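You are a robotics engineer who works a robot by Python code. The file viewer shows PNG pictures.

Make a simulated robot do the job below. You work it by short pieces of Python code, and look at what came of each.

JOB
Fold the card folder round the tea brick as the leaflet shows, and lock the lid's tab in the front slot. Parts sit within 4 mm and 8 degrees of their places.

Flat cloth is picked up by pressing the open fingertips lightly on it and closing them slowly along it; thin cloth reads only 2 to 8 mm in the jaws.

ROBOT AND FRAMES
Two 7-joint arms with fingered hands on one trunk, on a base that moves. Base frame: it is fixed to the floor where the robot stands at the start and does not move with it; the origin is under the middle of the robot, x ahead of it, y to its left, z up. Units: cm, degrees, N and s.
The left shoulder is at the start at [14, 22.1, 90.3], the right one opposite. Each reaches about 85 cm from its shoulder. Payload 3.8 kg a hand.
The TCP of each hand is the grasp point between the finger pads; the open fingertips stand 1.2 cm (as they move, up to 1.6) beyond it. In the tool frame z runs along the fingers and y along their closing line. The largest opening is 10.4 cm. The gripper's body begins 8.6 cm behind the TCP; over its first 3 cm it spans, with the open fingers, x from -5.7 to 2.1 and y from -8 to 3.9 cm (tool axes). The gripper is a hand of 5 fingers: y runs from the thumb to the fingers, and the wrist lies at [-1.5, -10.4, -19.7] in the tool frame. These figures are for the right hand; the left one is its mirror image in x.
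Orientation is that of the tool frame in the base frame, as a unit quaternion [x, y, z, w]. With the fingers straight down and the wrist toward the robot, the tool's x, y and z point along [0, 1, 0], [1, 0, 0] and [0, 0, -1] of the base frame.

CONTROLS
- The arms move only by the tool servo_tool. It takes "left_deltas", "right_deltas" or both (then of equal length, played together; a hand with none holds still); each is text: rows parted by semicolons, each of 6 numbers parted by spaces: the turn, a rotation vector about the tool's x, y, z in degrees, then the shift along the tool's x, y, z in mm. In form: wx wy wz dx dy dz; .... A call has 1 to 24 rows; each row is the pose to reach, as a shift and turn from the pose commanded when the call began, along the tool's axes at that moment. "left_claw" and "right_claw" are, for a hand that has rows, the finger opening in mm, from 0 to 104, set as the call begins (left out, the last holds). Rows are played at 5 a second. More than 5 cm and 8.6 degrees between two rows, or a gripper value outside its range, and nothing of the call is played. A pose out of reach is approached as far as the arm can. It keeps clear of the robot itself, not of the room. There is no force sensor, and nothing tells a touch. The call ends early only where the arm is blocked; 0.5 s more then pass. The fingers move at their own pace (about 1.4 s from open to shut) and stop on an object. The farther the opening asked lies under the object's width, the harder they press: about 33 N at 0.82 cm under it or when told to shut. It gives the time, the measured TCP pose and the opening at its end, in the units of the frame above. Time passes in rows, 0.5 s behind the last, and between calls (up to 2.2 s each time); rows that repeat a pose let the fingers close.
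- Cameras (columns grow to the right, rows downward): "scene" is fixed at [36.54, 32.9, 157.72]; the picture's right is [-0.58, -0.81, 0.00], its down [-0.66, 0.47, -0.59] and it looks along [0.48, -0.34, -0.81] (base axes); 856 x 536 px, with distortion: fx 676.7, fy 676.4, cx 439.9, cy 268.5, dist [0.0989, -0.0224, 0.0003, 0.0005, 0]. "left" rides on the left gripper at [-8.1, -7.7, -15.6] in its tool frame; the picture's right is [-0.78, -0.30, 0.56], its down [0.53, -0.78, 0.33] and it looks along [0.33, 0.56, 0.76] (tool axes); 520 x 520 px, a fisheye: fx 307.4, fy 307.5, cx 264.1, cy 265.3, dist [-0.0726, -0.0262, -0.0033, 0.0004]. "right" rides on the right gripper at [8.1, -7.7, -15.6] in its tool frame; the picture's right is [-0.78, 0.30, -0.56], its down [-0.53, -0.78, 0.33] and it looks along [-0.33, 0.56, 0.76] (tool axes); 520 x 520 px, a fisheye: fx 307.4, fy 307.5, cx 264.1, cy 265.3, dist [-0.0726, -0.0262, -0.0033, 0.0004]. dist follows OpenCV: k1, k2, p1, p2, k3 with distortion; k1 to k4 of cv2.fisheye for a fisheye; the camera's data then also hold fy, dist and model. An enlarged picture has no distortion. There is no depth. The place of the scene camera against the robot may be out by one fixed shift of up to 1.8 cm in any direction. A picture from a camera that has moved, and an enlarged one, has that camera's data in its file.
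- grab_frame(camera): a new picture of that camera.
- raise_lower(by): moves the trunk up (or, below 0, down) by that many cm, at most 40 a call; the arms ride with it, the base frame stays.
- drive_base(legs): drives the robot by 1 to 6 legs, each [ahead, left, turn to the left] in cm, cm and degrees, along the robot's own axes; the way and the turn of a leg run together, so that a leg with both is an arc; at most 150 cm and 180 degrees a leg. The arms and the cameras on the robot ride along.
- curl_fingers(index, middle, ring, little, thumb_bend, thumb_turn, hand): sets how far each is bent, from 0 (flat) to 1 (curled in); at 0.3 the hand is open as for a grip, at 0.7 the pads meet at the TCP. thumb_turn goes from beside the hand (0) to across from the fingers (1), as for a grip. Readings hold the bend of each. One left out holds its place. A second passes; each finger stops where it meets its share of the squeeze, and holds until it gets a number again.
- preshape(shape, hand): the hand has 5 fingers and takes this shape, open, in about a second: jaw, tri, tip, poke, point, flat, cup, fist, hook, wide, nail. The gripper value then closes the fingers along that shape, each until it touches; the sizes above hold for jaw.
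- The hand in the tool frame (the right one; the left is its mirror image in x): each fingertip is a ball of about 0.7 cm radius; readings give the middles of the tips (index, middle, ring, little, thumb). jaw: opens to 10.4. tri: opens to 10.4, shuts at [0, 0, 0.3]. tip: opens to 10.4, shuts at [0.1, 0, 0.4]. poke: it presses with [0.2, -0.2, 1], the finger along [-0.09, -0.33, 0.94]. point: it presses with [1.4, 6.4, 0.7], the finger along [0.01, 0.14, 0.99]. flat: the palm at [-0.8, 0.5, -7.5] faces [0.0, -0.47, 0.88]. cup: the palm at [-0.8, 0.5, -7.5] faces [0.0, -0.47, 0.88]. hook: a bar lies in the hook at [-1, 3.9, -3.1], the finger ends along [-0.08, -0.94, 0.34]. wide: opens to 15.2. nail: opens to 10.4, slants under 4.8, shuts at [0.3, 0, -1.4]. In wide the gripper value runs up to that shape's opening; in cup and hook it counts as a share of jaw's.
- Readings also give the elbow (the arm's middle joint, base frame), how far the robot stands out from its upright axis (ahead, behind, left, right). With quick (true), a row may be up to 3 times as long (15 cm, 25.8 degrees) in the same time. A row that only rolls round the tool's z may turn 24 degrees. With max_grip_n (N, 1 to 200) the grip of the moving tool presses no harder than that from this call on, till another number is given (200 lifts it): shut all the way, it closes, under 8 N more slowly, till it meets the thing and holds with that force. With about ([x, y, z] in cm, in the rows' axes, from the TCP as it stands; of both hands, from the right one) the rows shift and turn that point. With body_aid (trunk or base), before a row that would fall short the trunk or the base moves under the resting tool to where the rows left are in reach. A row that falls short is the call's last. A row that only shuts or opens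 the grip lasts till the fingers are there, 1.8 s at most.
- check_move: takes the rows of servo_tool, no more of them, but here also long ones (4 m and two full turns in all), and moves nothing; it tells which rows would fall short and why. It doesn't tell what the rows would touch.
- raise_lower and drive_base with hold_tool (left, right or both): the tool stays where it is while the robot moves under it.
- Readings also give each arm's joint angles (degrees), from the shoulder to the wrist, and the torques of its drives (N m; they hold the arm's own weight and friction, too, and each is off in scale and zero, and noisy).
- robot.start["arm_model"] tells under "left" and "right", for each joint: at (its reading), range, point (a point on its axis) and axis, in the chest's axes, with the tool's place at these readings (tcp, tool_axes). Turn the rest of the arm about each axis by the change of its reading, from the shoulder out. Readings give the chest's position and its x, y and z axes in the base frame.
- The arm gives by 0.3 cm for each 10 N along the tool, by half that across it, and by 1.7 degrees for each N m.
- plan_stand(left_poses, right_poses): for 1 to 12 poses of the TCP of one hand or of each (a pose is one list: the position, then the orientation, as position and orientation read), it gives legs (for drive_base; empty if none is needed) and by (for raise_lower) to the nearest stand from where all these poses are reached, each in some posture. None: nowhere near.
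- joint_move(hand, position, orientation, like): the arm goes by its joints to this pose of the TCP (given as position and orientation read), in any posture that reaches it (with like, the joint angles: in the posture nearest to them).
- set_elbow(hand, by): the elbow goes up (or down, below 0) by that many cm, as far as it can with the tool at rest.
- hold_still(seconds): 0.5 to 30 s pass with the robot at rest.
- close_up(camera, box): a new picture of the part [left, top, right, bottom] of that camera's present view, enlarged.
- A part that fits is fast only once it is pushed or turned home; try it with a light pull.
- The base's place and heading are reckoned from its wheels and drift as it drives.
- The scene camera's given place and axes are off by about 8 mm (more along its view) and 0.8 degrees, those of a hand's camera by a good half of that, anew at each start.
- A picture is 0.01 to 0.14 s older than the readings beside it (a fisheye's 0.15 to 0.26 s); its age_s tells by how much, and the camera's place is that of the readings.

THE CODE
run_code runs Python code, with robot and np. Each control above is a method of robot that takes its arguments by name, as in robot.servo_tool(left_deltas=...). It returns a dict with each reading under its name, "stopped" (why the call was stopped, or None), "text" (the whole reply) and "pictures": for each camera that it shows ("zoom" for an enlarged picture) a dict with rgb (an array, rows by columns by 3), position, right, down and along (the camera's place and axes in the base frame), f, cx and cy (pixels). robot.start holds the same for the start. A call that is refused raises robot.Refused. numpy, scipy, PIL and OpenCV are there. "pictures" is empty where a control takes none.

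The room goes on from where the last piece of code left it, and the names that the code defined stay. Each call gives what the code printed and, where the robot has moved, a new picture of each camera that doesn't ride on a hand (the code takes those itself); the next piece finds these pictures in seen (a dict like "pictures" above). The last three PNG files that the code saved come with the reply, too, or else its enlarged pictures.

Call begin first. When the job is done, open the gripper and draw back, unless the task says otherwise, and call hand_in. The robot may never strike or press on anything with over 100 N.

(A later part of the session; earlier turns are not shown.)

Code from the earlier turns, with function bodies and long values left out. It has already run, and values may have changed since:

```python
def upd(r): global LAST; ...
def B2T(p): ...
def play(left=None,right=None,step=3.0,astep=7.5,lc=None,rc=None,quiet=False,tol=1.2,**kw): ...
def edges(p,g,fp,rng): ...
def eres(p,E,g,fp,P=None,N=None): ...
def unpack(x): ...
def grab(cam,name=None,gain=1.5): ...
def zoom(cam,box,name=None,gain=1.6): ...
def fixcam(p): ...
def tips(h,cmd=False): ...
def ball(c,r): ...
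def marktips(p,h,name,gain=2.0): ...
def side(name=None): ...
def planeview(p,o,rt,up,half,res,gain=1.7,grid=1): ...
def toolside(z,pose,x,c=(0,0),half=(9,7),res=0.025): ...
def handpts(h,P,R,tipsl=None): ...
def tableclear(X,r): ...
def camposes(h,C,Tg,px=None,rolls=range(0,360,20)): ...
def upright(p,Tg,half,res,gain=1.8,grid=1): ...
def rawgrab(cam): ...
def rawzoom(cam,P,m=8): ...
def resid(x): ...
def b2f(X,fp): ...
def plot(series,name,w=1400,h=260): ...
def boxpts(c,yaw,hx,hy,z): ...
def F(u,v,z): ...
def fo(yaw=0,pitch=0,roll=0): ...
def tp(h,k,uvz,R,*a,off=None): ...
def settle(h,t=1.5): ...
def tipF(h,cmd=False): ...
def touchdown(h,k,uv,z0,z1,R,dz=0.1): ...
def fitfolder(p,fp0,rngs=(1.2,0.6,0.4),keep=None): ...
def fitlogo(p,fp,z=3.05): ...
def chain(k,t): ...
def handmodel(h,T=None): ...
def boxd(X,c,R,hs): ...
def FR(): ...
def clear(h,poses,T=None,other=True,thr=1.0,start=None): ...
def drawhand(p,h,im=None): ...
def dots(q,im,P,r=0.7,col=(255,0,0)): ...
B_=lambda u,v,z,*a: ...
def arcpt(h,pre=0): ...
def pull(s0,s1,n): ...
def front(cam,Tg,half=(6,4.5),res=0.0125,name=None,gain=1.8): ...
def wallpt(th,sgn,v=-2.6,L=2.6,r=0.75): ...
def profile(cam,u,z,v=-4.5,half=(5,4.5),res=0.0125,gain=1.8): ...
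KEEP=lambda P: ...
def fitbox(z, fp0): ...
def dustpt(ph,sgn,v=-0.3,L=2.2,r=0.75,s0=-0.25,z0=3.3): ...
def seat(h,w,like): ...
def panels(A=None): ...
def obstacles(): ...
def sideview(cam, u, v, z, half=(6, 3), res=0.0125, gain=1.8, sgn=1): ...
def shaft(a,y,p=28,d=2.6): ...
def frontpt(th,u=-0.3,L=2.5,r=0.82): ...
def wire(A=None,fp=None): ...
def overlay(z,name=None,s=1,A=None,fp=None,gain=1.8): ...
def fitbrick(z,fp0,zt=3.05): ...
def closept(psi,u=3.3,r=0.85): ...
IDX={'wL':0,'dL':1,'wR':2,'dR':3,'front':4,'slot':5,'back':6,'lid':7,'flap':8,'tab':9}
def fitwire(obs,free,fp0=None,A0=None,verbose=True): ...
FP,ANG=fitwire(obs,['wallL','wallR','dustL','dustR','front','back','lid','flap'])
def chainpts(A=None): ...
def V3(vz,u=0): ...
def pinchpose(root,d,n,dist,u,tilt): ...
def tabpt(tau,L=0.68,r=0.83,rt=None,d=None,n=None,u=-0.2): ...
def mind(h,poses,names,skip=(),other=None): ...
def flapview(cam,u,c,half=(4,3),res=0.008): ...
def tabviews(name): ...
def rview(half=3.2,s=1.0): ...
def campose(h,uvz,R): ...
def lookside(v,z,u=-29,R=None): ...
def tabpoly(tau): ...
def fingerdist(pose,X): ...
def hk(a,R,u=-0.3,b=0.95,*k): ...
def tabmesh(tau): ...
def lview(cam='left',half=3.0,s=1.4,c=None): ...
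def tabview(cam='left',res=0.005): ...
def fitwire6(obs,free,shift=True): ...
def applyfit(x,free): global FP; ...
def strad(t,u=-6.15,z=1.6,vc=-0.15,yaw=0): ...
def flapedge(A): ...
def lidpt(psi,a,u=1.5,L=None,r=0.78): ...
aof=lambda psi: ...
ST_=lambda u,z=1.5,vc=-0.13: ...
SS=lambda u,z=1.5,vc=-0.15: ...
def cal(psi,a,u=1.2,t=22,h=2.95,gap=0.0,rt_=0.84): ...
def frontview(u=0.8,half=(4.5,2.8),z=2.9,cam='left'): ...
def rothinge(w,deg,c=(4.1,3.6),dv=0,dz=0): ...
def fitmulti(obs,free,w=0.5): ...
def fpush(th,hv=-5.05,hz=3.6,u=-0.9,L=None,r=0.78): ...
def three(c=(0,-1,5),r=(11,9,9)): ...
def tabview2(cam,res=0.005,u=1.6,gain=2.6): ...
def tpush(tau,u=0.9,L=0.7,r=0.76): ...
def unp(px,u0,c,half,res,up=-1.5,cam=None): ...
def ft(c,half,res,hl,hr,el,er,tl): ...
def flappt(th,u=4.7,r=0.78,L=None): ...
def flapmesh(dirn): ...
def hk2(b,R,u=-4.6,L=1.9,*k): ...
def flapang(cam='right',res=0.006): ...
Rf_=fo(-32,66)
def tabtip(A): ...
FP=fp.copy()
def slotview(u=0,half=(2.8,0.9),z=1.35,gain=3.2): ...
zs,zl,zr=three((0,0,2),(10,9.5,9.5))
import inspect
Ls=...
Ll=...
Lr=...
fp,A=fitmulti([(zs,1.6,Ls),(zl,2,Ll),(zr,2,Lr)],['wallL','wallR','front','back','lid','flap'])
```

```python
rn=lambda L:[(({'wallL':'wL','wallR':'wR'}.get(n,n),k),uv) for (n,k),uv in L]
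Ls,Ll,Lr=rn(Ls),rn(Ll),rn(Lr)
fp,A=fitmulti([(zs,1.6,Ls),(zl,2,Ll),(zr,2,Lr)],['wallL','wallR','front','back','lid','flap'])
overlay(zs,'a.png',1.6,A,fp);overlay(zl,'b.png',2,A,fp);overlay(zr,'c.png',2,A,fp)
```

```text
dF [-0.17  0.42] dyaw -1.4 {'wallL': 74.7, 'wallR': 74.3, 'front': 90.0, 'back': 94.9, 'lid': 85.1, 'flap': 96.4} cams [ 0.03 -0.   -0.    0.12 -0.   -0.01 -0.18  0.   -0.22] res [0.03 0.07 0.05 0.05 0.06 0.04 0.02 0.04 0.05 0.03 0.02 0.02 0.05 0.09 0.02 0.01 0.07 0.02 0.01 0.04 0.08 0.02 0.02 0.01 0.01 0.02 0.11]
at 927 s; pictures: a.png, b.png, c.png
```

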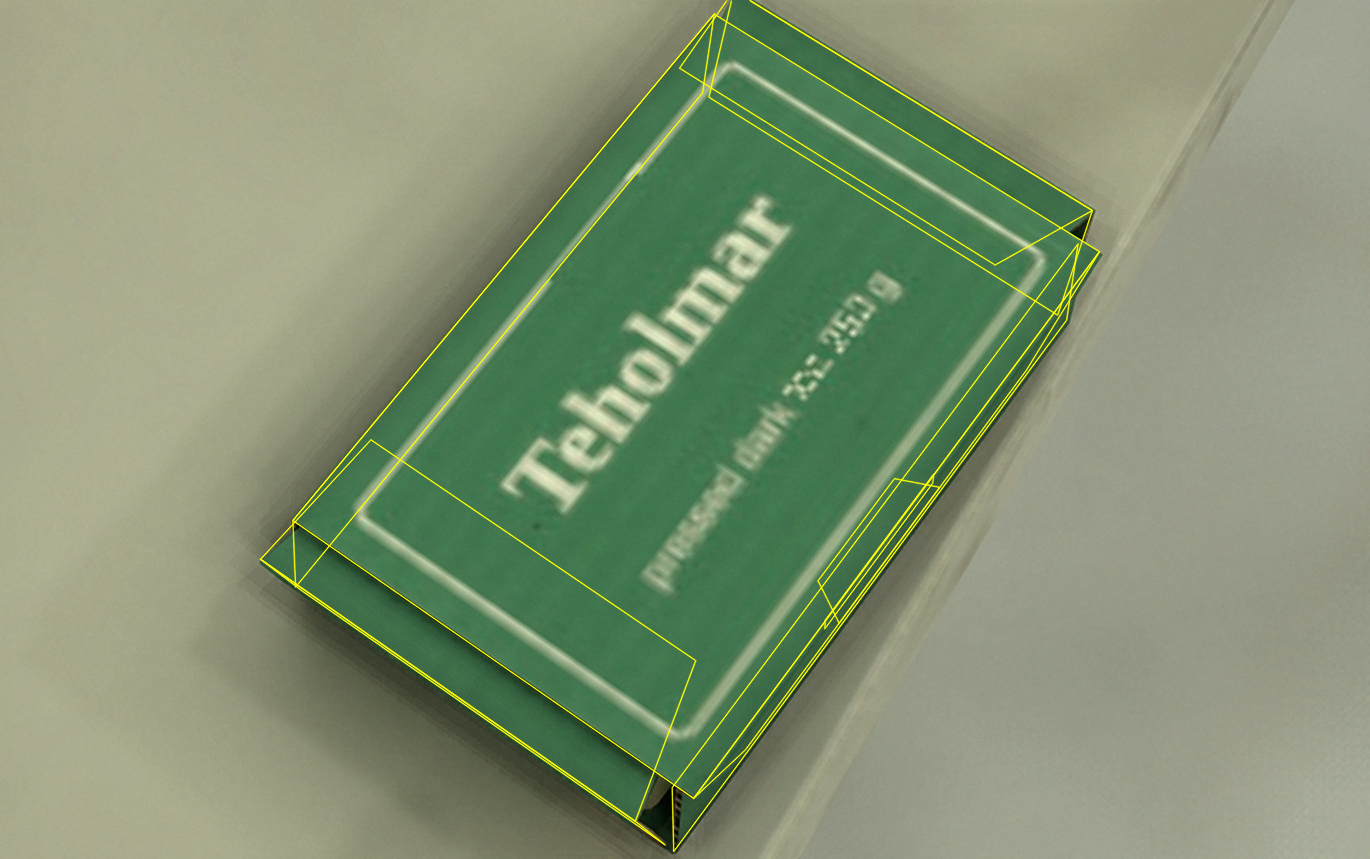

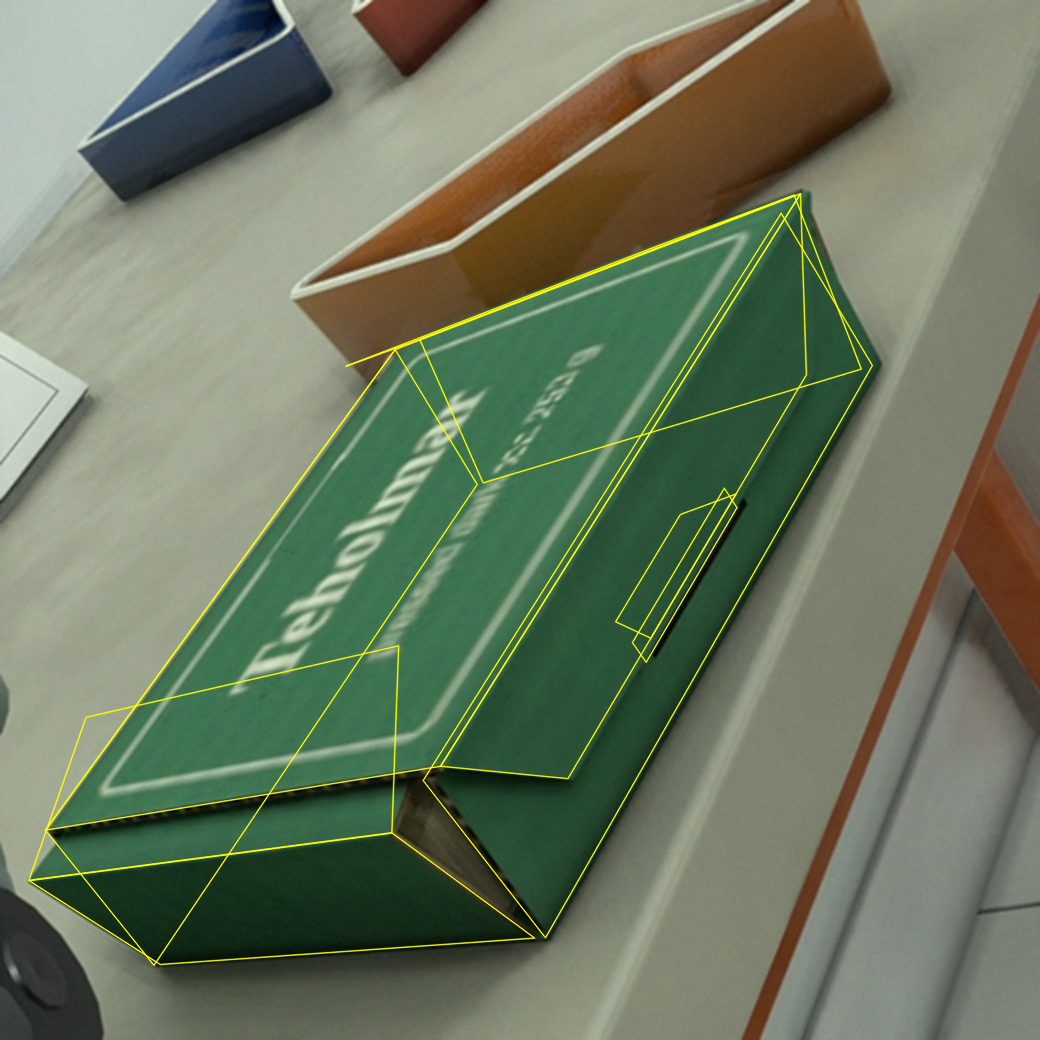

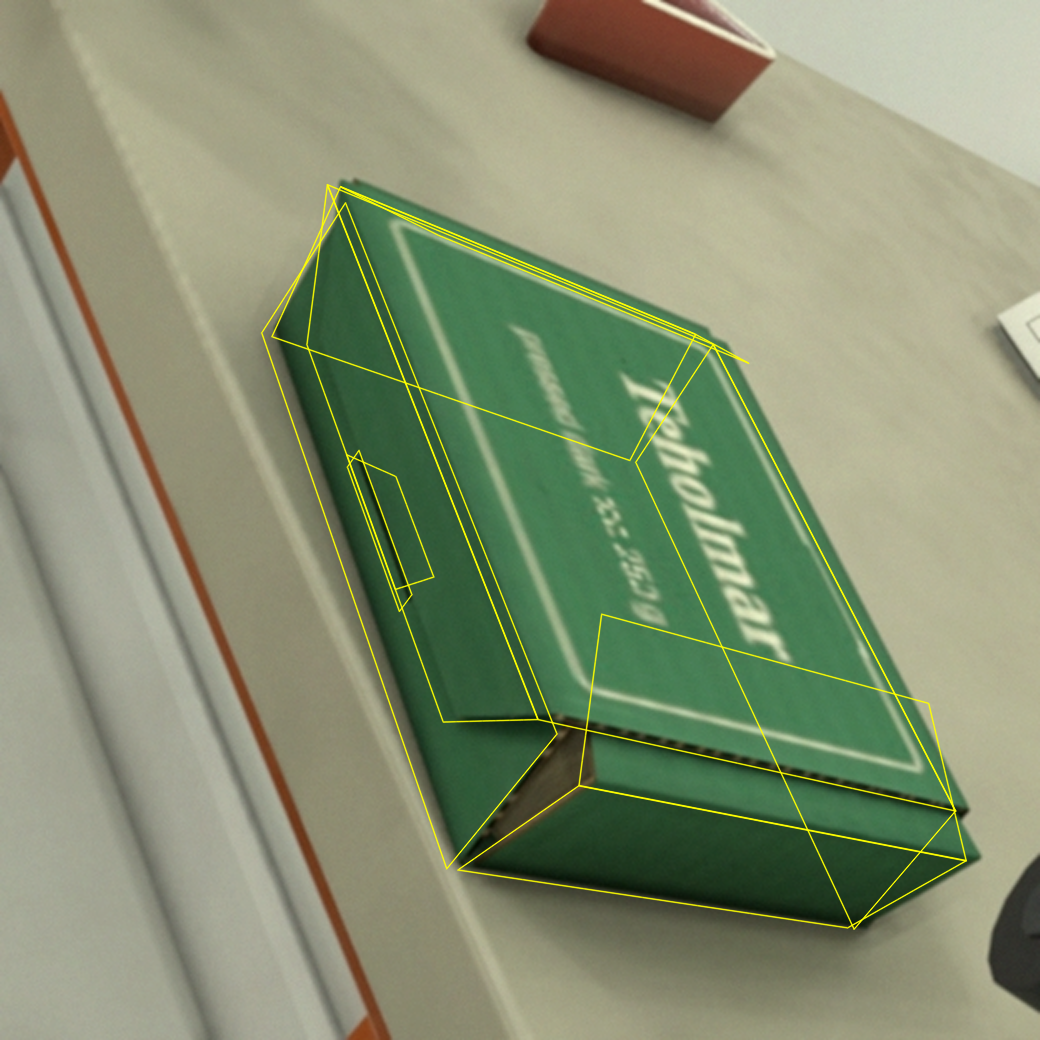

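```python
FP=fp.copy(); ANG.update(A); ANG['front']=86.5; ANG['dustL']=ANG['dustR']=104
print(B2T(FP[:3]) if True else '')
RL=fo(-55,27); RR=fo(55,27)
for v in (-2.6,-1.5,-0.3):
    wl=[tp('left',0,(-10.5,v,7),RL),tp('left',0,(-9.6,v,2.4),RL),tp('left',0,wallpt(74,-1,v),RL),tp('left',0,wallpt(96,-1,v),RL)]
    wr=[tp('right',0,(10,v,7),RR),tp('right',0,(9.3,v,2.4),RR),tp('right',0,wallpt(74,1,v),RR),tp('right',0,wallpt(96,1,v),RR)]
    print(v); clear('left',wl,other=wr[-1][:2]); clear('right',wr,other=wl[-1][:2])
```

```text
[ 66.34 -17.56  18.29]
-2.6
left clearance {('wallL', 'i3'): -0.55, ('wallL', 'i3T'): -0.54, ('dustL', 'i3'): -0.56, ('dustL', 'i3T'): -0.14, ('wallL', 'i2'): 0.36, ('dustL', 'i2'): 0.25, ('lid', 'i3'): 0.0, ('brick', 'i3'): 0.29, ('brick', 'i3T'): 0.17, ('lid', 'i2'): 0.42, ('lid', 'i3T'): 0.23}
right clearance {('wallR', 'i3T'): -0.54, ('dish', 'm1'): 0.92, ('dish', 'r1'): 0.81, ('wallR', 'i3'): -0.51, ('dustR', 'i3'): -0.56, ('dustR', 'i3T'): -0.14, ('dish', 'r2'): 0.91, ('wallR', 'i2'): 0.36, ('dustR', 'i2'): 0.25, ('brick', 'i3'): 0.35, ('brick', 'i3T'): 0.17, ('lid', 'i2'): 0.55, ('lid', 'i3'): 0.06, ('lid', 'i3T'): 0.23}
-1.5
left clearance {('wallL', 'i3'): -0.55, ('wallL', 'i3T'): -0.54, ('dustL', 'i3'): -0.56, ('dustL', 'i3T'): -0.14, ('wallL', 'i2'): 0.36, ('dustL', 'i2'): 0.25, ('lid', 'i3'): 0.0, ('brick', 'i3'): 0.29, ('brick', 'i3T'): 0.17, ('lid', 'i2'): 0.42, ('lid', 'i3T'): 0.23}
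right clearance {('wallR', 'i3T'): -0.54, ('dish', 'm1'): 0.41, ('dish', 'm2'): 0.47, ('dish', 'r1'): 0.79, ('dish', 'r2'): 0.51, ('dish', 'l2'): 0.91, ('wallR', 'i3'): -0.51, ('dustR', 'i3'): -0.56, ('dustR', 'i3T'): -0.14, ('wallR', 'i2'): 0.36, ('dustR', 'i2'): 0.25, ('brick', 'i3'): 0.35, ('brick', 'i3T'): 0.17, ('lid', 'i2'): 0.55, ('lid', 'i3'): 0.06, ('lid', 'i3T'): 0.23}
-0.3
left clearance {('wallL', 'i3'): -0.55, ('wallL', 'i3T'): -0.54, ('dustL', 'i3'): -0.56, ('dustL', 'i3T'): -0.14, ('wallL', 'i2'): 0.36, ('dustL', 'i2'): 0.25, ('lid', 'i3'): 0.0, ('brick', 'i3'): 0.29, ('brick', 'i3T'): 0.17, ('lid', 'i2'): 0.42, ('lid', 'i3T'): 0.23}
right clearance {('wallR', 'i3T'): -0.54, ('dish', 'm1'): 0.39, ('dish', 'm2'): -0.01, ('dish', 'm3'): 0.67, ('dish', 'r1'): 0.79, ('dish', 'r2'): 0.05, ('dish', 'r3'): 0.48, ('dish', 'l2'): 0.8, ('wallR', 'i3'): -0.51, ('dustR', 'i3'): -0.56, ('dustR', 'i3T'): -0.14, ('wallR', 'i2'): 0.36, ('dustR', 'i2'): 0.25, ('brick', 'i3'): 0.35, ('brick', 'i3T'): 0.17, ('lid', 'i2'): 0.55, ('lid', 'i3'): 0.06, ('lid', 'i3T'): 0.23}
at 927 s; pictures: none, as the robot has not moved
```

```python
for (yw,pt,v,L) in ((55,27,-2.6,2.25),(55,27,-3.0,2.25),(55,32,-3.0,2.4),(62,27,-3.0,2.3)):
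    RL=fo(-yw,pt); RR=fo(yw,pt)
    wl=[tp('left',0,(-10.5,v,7),RL),tp('left',0,(-9.3,v,2.3),RL),tp('left',0,wallpt(74,-1,v,L),RL),tp('left',0,wallpt(96,-1,v,L),RL)]
    wr=[tp('right',0,(9.5,v,7),RR),tp('right',0,(8.9,v,2.3),RR),tp('right',0,wallpt(74,1,v,L),RR),tp('right',0,wallpt(96,1,v,L),RR)]
    print(yw,pt,v,L); clear('left',wl,other=wr[-1][:2]); clear('right',wr,other=wl[-1][:2])
```

```text
55 27 -2.6 2.25
left clearance {('wallL', 'i2'): 0.09, ('wallL', 'i3'): -0.59, ('wallL', 'i3T'): -0.6, ('dustL', 'i2'): -0.04, ('dustL', 'i3'): -0.69, ('dustL', 'i3T'): 0.16, ('lid', 'i3'): 0.1, ('brick', 'i2'): 0.93, ('brick', 'i3'): 0.32, ('brick', 'i3T'): 0.21, ('lid', 'i2'): 0.27, ('lid', 'i3T'): 0.56}
right clearance {('dustR', 'i3T'): 0.16, ('wallR', 'i3'): -0.7, ('wallR', 'i3T'): -0.6, ('dustR', 'i3'): -0.69, ('dish', 'm1'): 0.88, ('dish', 'r1'): 0.48, ('dish', 'r2'): 0.6, ('wallR', 'i2'): 0.04, ('dustR', 'i2'): -0.04, ('brick', 'i3'): 0.38, ('brick', 'i3T'): 0.21, ('lid', 'i2'): 0.46, ('lid', 'i3'): 0.23, ('lid', 'i3T'): 0.56}
55 27 -3.0 2.25
left clearance {('wallL', 'i2'): 0.09, ('wallL', 'i3'): -0.59, ('wallL', 'i3T'): -0.6, ('dustL', 'i2'): -0.04, ('dustL', 'i3'): -0.69, ('dustL', 'i3T'): 0.16, ('lid', 'i3'): 0.1, ('brick', 'i2'): 0.93, ('brick', 'i3'): 0.32, ('brick', 'i3T'): 0.21, ('lid', 'i2'): 0.27, ('lid', 'i3T'): 0.56}
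right clearance {('dustR', 'i3T'): 0.16, ('wallR', 'i3'): -0.7, ('wallR', 'i3T'): -0.6, ('dustR', 'i3'): -0.69, ('dish', 'r1'): 0.59, ('dish', 'r2'): 0.85, ('wallR', 'i2'): 0.04, ('dustR', 'i2'): -0.04, ('brick', 'i3'): 0.38, ('brick', 'i3T'): 0.21, ('lid', 'i2'): 0.46, ('lid', 'i3'): 0.23, ('lid', 'i3T'): 0.56}
55 32 -3.0 2.4
left clearance {('table', 't2'): 0.76, ('wallL', 'i2'): 0.21, ('wallL', 'i3'): -0.56, ('wallL', 'i3T'): -0.54, ('dustL', 'i2'): 0.09, ('dustL', 'i3'): -0.7, ('dustL', 'i3T'): 0.03, ('brick', 'i3'): 0.34, ('brick', 'i3T'): 0.2, ('lid', 'i2'): 0.4, ('lid', 'i3'): 0.1, ('lid', 'i3T'): 0.42}
right clearance {('dustR', 'i3T'): 0.03, ('wallR', 'i3'): -0.62, ('wallR', 'i3T'): -0.54, ('dustR', 'i3'): -0.71, ('dish', 'r1'): 0.35, ('dish', 'r2'): 0.69, ('wallR', 'i2'): 0.14, ('dustR', 'i2'): 0.07, ('brick', 'i3'): 0.39, ('brick', 'i3T'): 0.2, ('lid', 'i2'): 0.57, ('lid', 'i3'): 0.23, ('lid', 'i3T'): 0.42}
62 27 -3.0 2.3
left clearance {('wallL', 'i2'): 0.14, ('wallL', 'i3'): -0.57, ('wallL', 'i3T'): -0.58, ('dustL', 'i2'): 0.01, ('dustL', 'i3'): -0.74, ('dustL', 'i3T'): 0.12, ('brick', 'i2'): 0.97, ('brick', 'i3'): 0.32, ('brick', 'i3T'): 0.21, ('lid', 'i2'): 0.31, ('lid', 'i3'): 0.09, ('lid', 'i3T'): 0.51}
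right clearance {('dustR', 'i3T'): 0.12, ('wallR', 'i3'): -0.69, ('wallR', 'i3T'): -0.58, ('dustR', 'i3'): -0.74, ('dish', 'm1'): 0.67, ('dish', 'm2'): 0.83, ('dish', 'r1'): 0.5, ('dish', 'r2'): 0.45, ('dish', 'l2'): 0.79, ('wallR', 'i2'): 0.1, ('dustR', 'i2'): 0.02, ('brick', 'i3'): 0.38, ('brick', 'i3T'): 0.21, ('lid', 'i2'): 0.5, ('lid', 'i3'): 0.22, ('lid', 'i3T'): 0.51}
at 927 s; pictures: none, as the robot has not moved
```

```python
RL=fo(-55,27); RR=fo(55,27); v=-2.6
wl=[tp('left',0,(-10.5,v,7),RL),tp('left',0,(-9.0,v,2.4),RL,1.5)]
wr=[tp('right',0,(9.5,v,7),RR),tp('right',0,(8.9,v,2.45),RR,1.5)]
clear('left',wl,other=wr[-1][:2]); clear('right',wr,other=wl[-1][:2])
play(left=wl,right=wr)
print(tipF('left')[0],tipF('right')[0])
zs,zl,zr=three((0,-1,2.5),(11,9,9))
```

```text
left clearance {('wallL', 'i3T'): 0.72, ('dustL', 'i3T'): 0.85, ('wallL', 'i3'): 0.7, ('dustL', 'i3'): 0.77}
right clearance {('wallR', 'i3'): 0.66, ('wallR', 'i3T'): 0.61, ('dustR', 'i3'): 0.72, ('dustR', 'i3T'): 0.67, ('dish', 'm1'): 0.98, ('dish', 'r1'): 0.94}
left T [63.04 -2.93 77.31] err [-0.16 -0.06 -0.1 ] rot [-0.07  0.13  0.23] open 0.0 q [ 31.  43. -32.  82. 107. -46. -72.]
right T [ 60.17 -31.5   77.43] err [-0.02 -0.12 -0.13] rot [-0.14 -0.03 -0.11] open 9.61 q [ 52.  58. -76. 101.  99.  -8. -40.]
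[-8.93 -2.73  2.3 ] [ 9.02 -2.6   2.31]
at 929 s; pictures: scene, a.png, b.png, c.png
```

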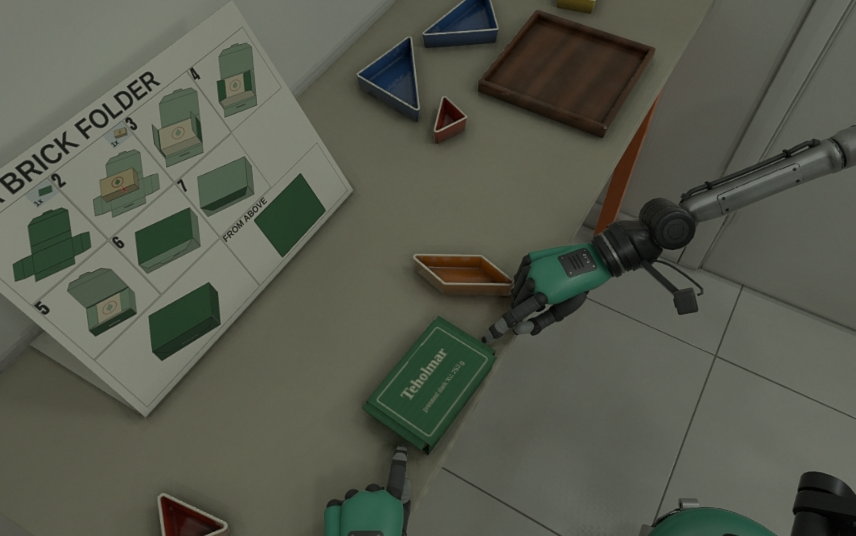

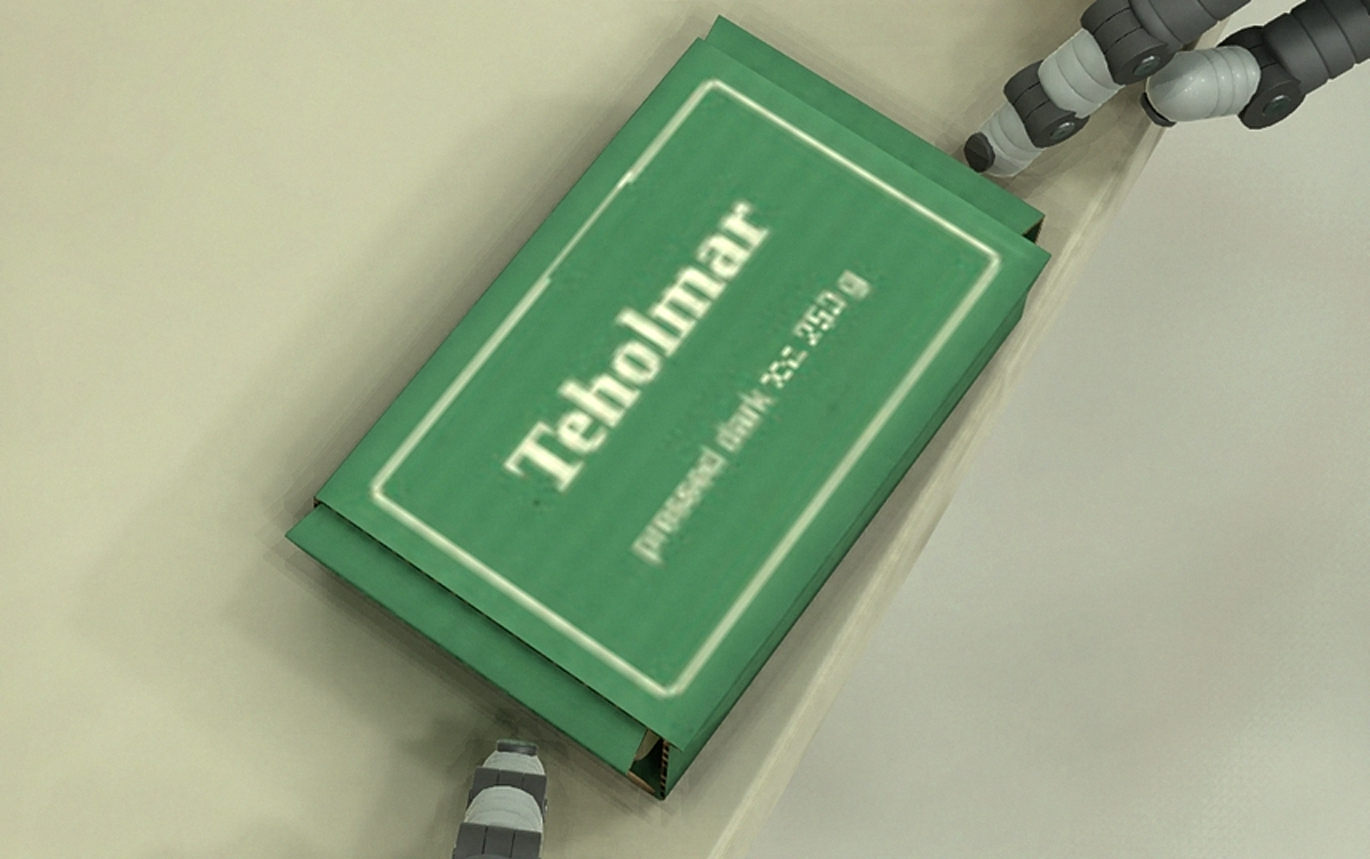

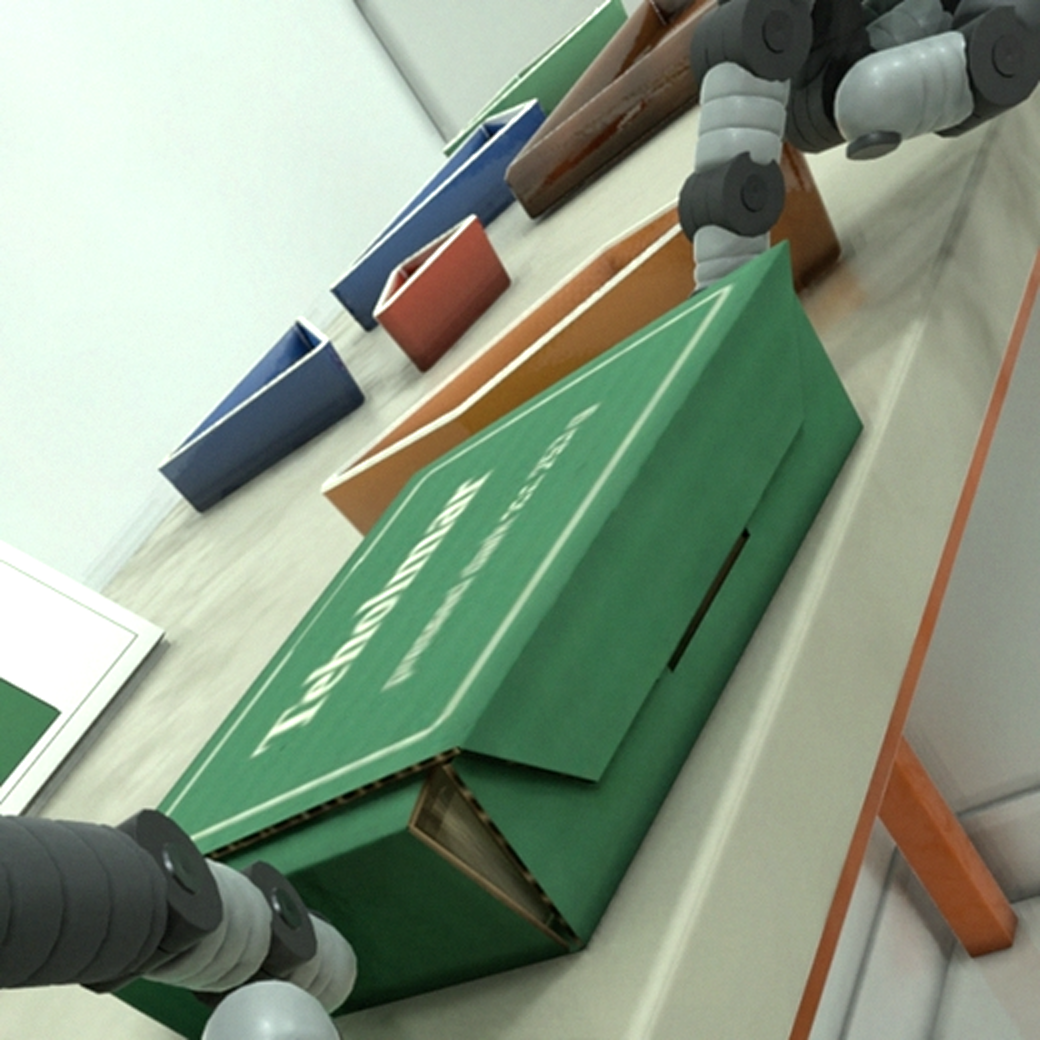

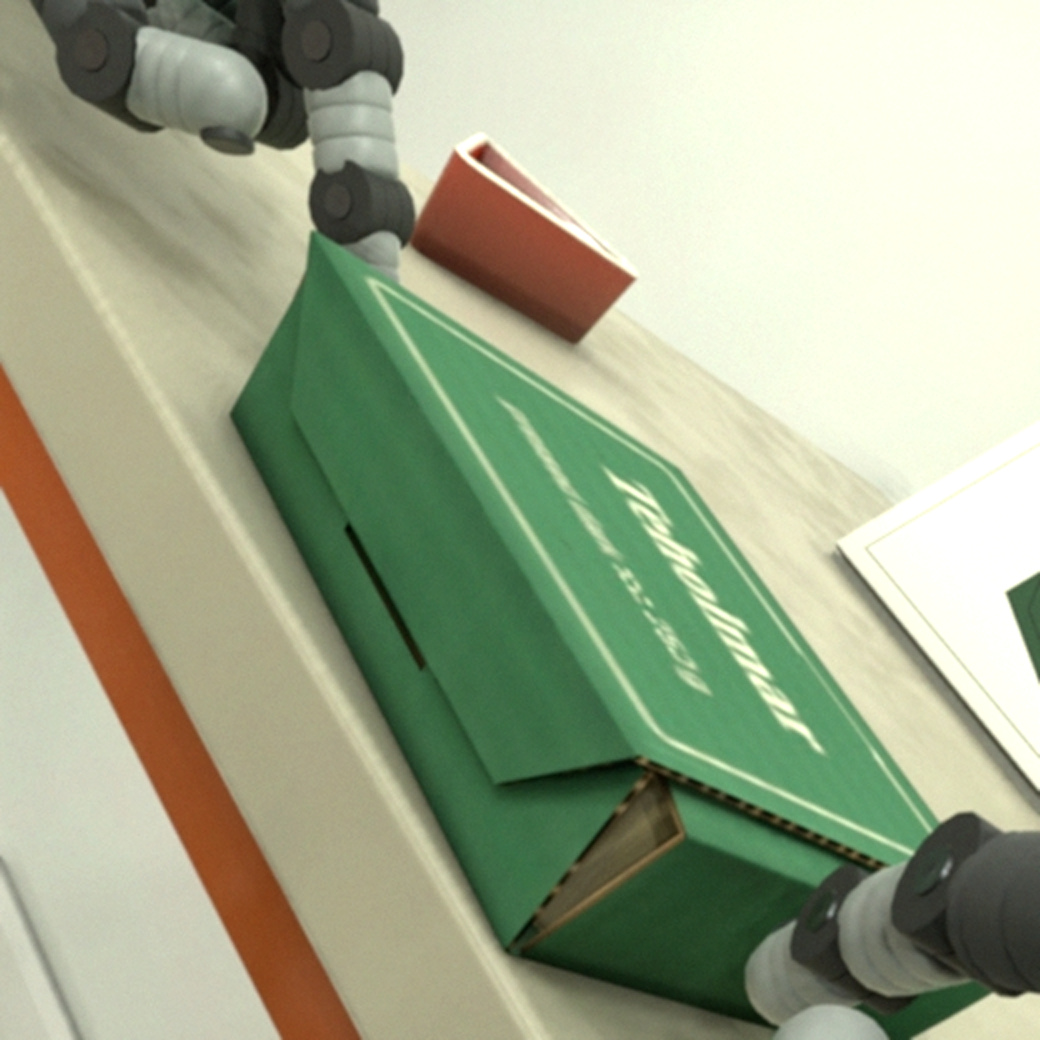

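```python
cL=np.array([-0.07,0.1,0.1]); cR=np.array([-0.1,0,0.13])
def sq(ths,st=0.25):
    play(left=[tp('left',0,np.array(wallpt(t,-1,v))+cL,RL,st) for t in ths],right=[tp('right',0,np.array(wallpt(t,1,v))+cR,RR,st) for t in ths])
    print(tipF('left')[0],tipF('right')[0],np.round(wallpt(ths[-1],1,v),2))
sq([68,72,76,80,83,86])
zs,zl,zr=three((0,-1,2.5),(11,9,9))
```

```text
left T [63.21 -4.21 77.67] err [ 0.04 -0.12 -0.06] rot [-0.07  0.13  0.23] open 9.59 q [ 31.  43. -33.  84. 106. -45. -69.]
right T [ 60.26 -30.18  77.92] err [-0.06 -0.09  0.06] rot [-0.08  0.07 -0.08] open 9.61 q [ 58.  58. -82. 101.  84.  -5. -21.]
[-7.79 -2.4   2.53] [ 7.89 -2.68  2.69] [ 7.71 -2.6   2.62]
at 931 s; pictures: scene, a.png, b.png, c.png
```

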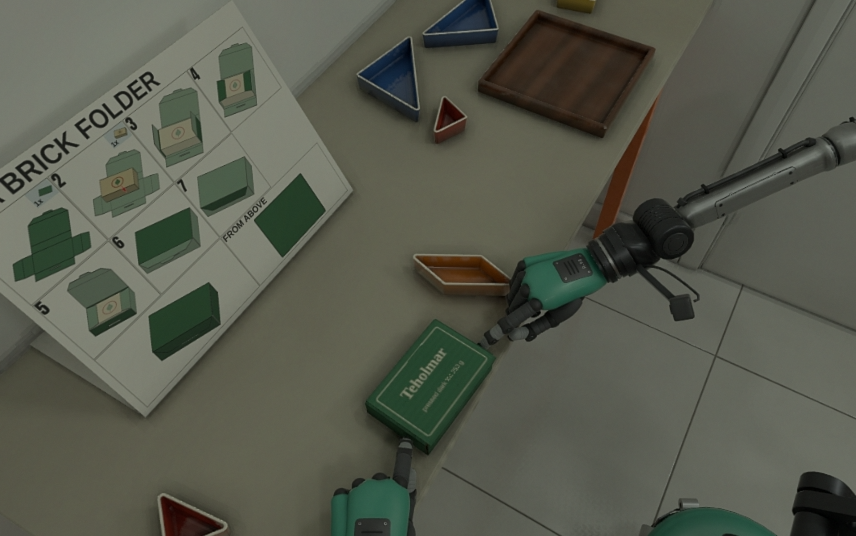

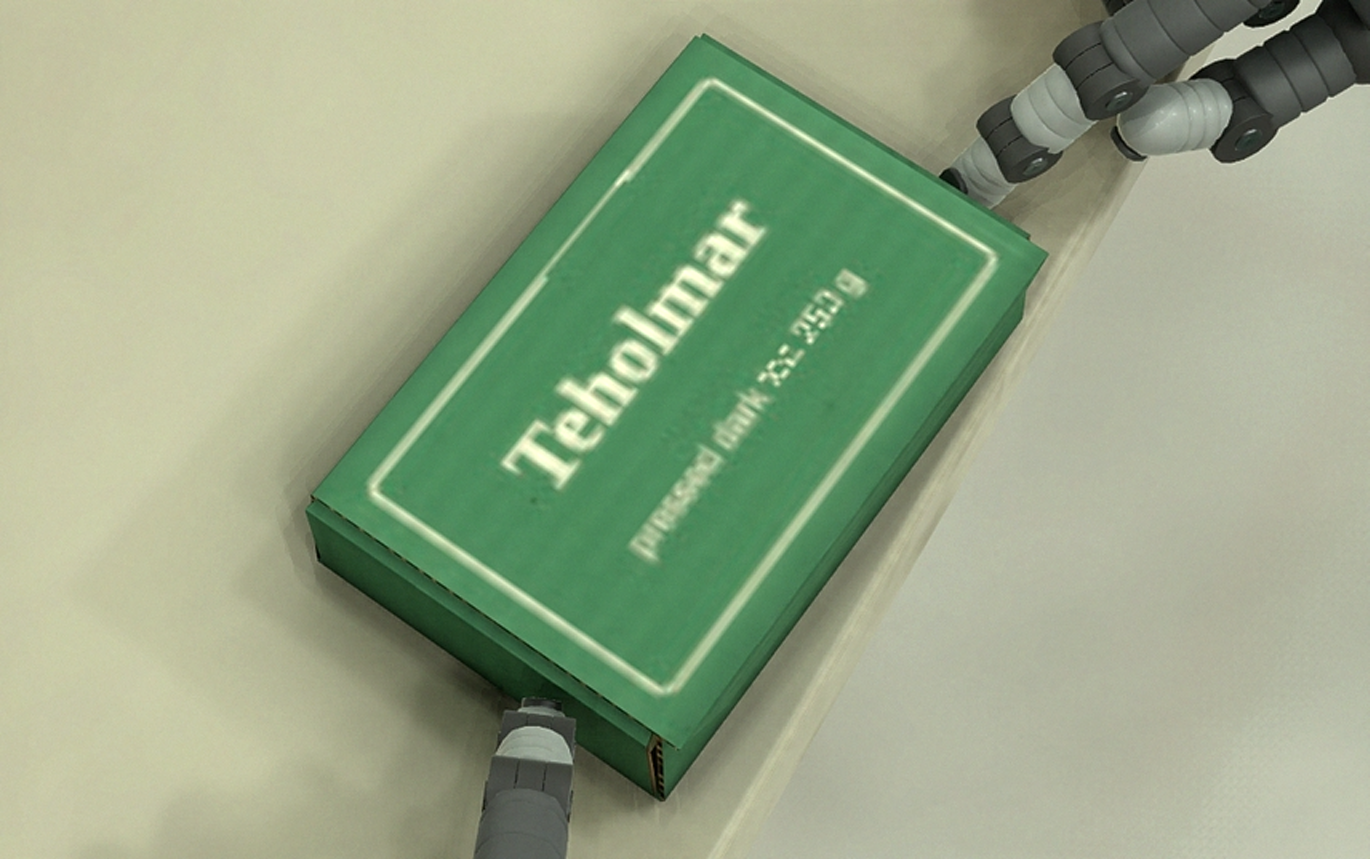

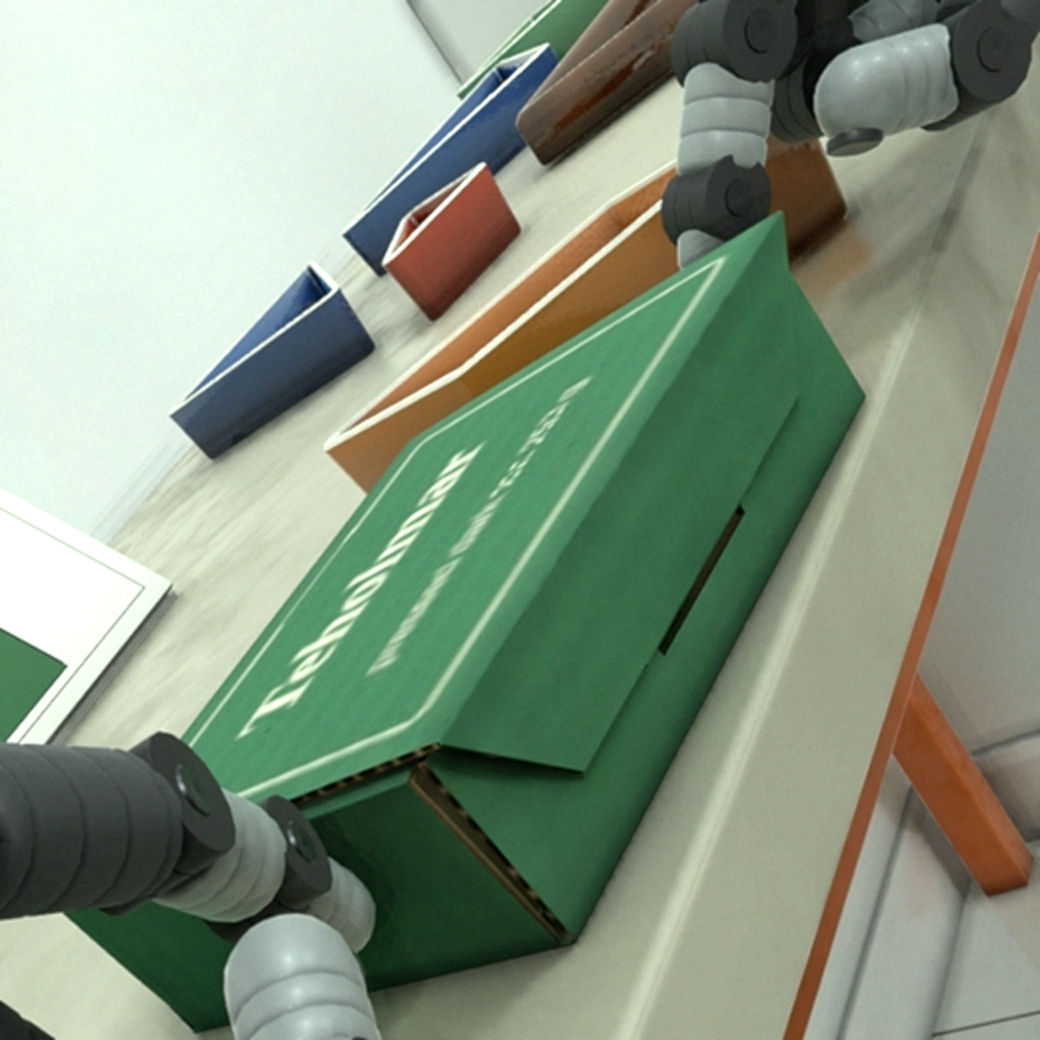

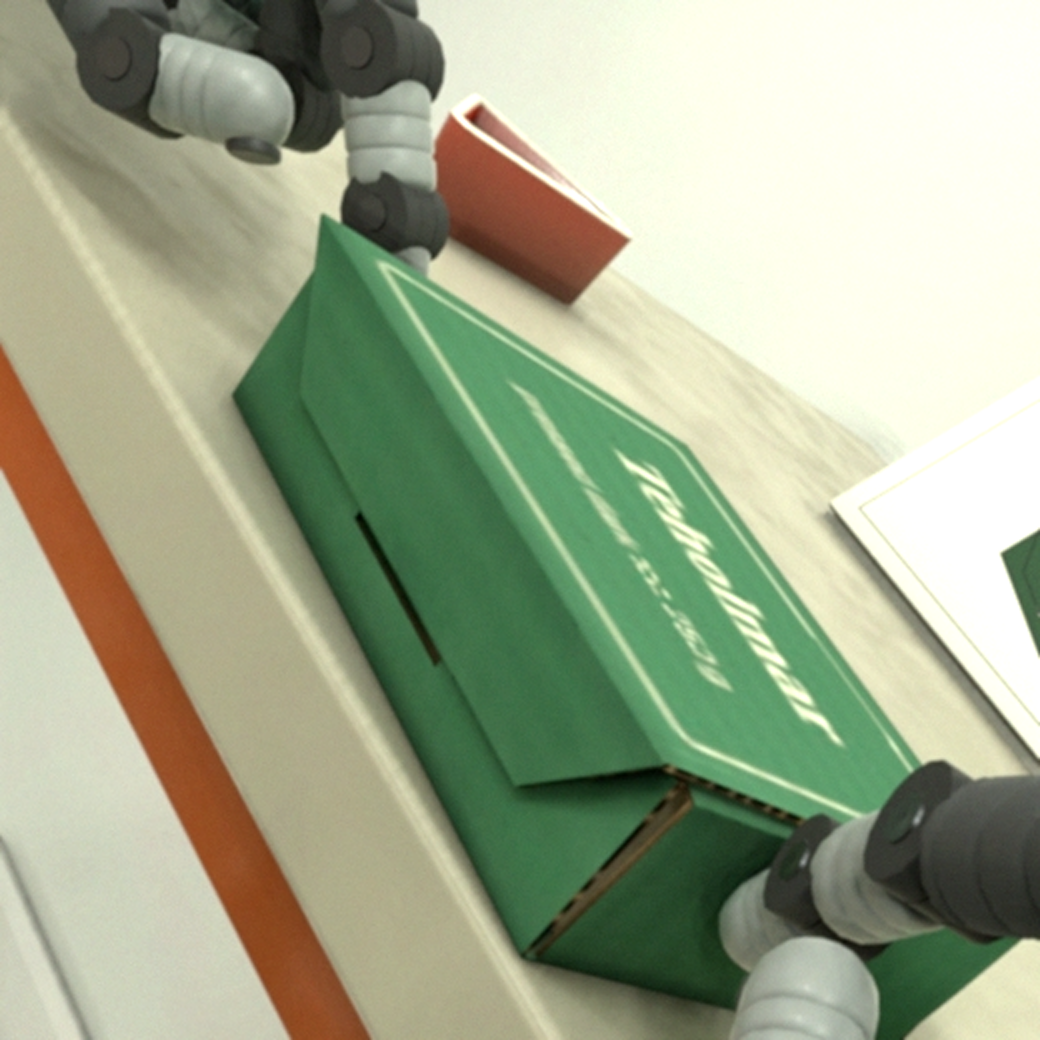

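```python
sq([89,92,94,96],0.2)
zs,zl,zr=three((0,-1,2.5),(11,9,9))
```

```text
left T [63.29 -4.37 77.77] err [ 0.16  0.18 -0.08] rot [-0.18  0.01  0.24] open 9.59 q [ 31.  43. -33.  84. 106. -45. -69.]
right T [ 60.44 -29.86  77.99] err [ 0.08 -0.23  0.01] rot [ 0.04 -0.21 -0.36] open 9.61 q [ 56.  57. -80. 101.  79.  -6. -17.]
[-7.8  -2.31  2.46] [ 7.74 -2.48  2.65] [ 7.25 -2.6   2.74]
at 932 s; pictures: scene, a.png, b.png, c.png
```

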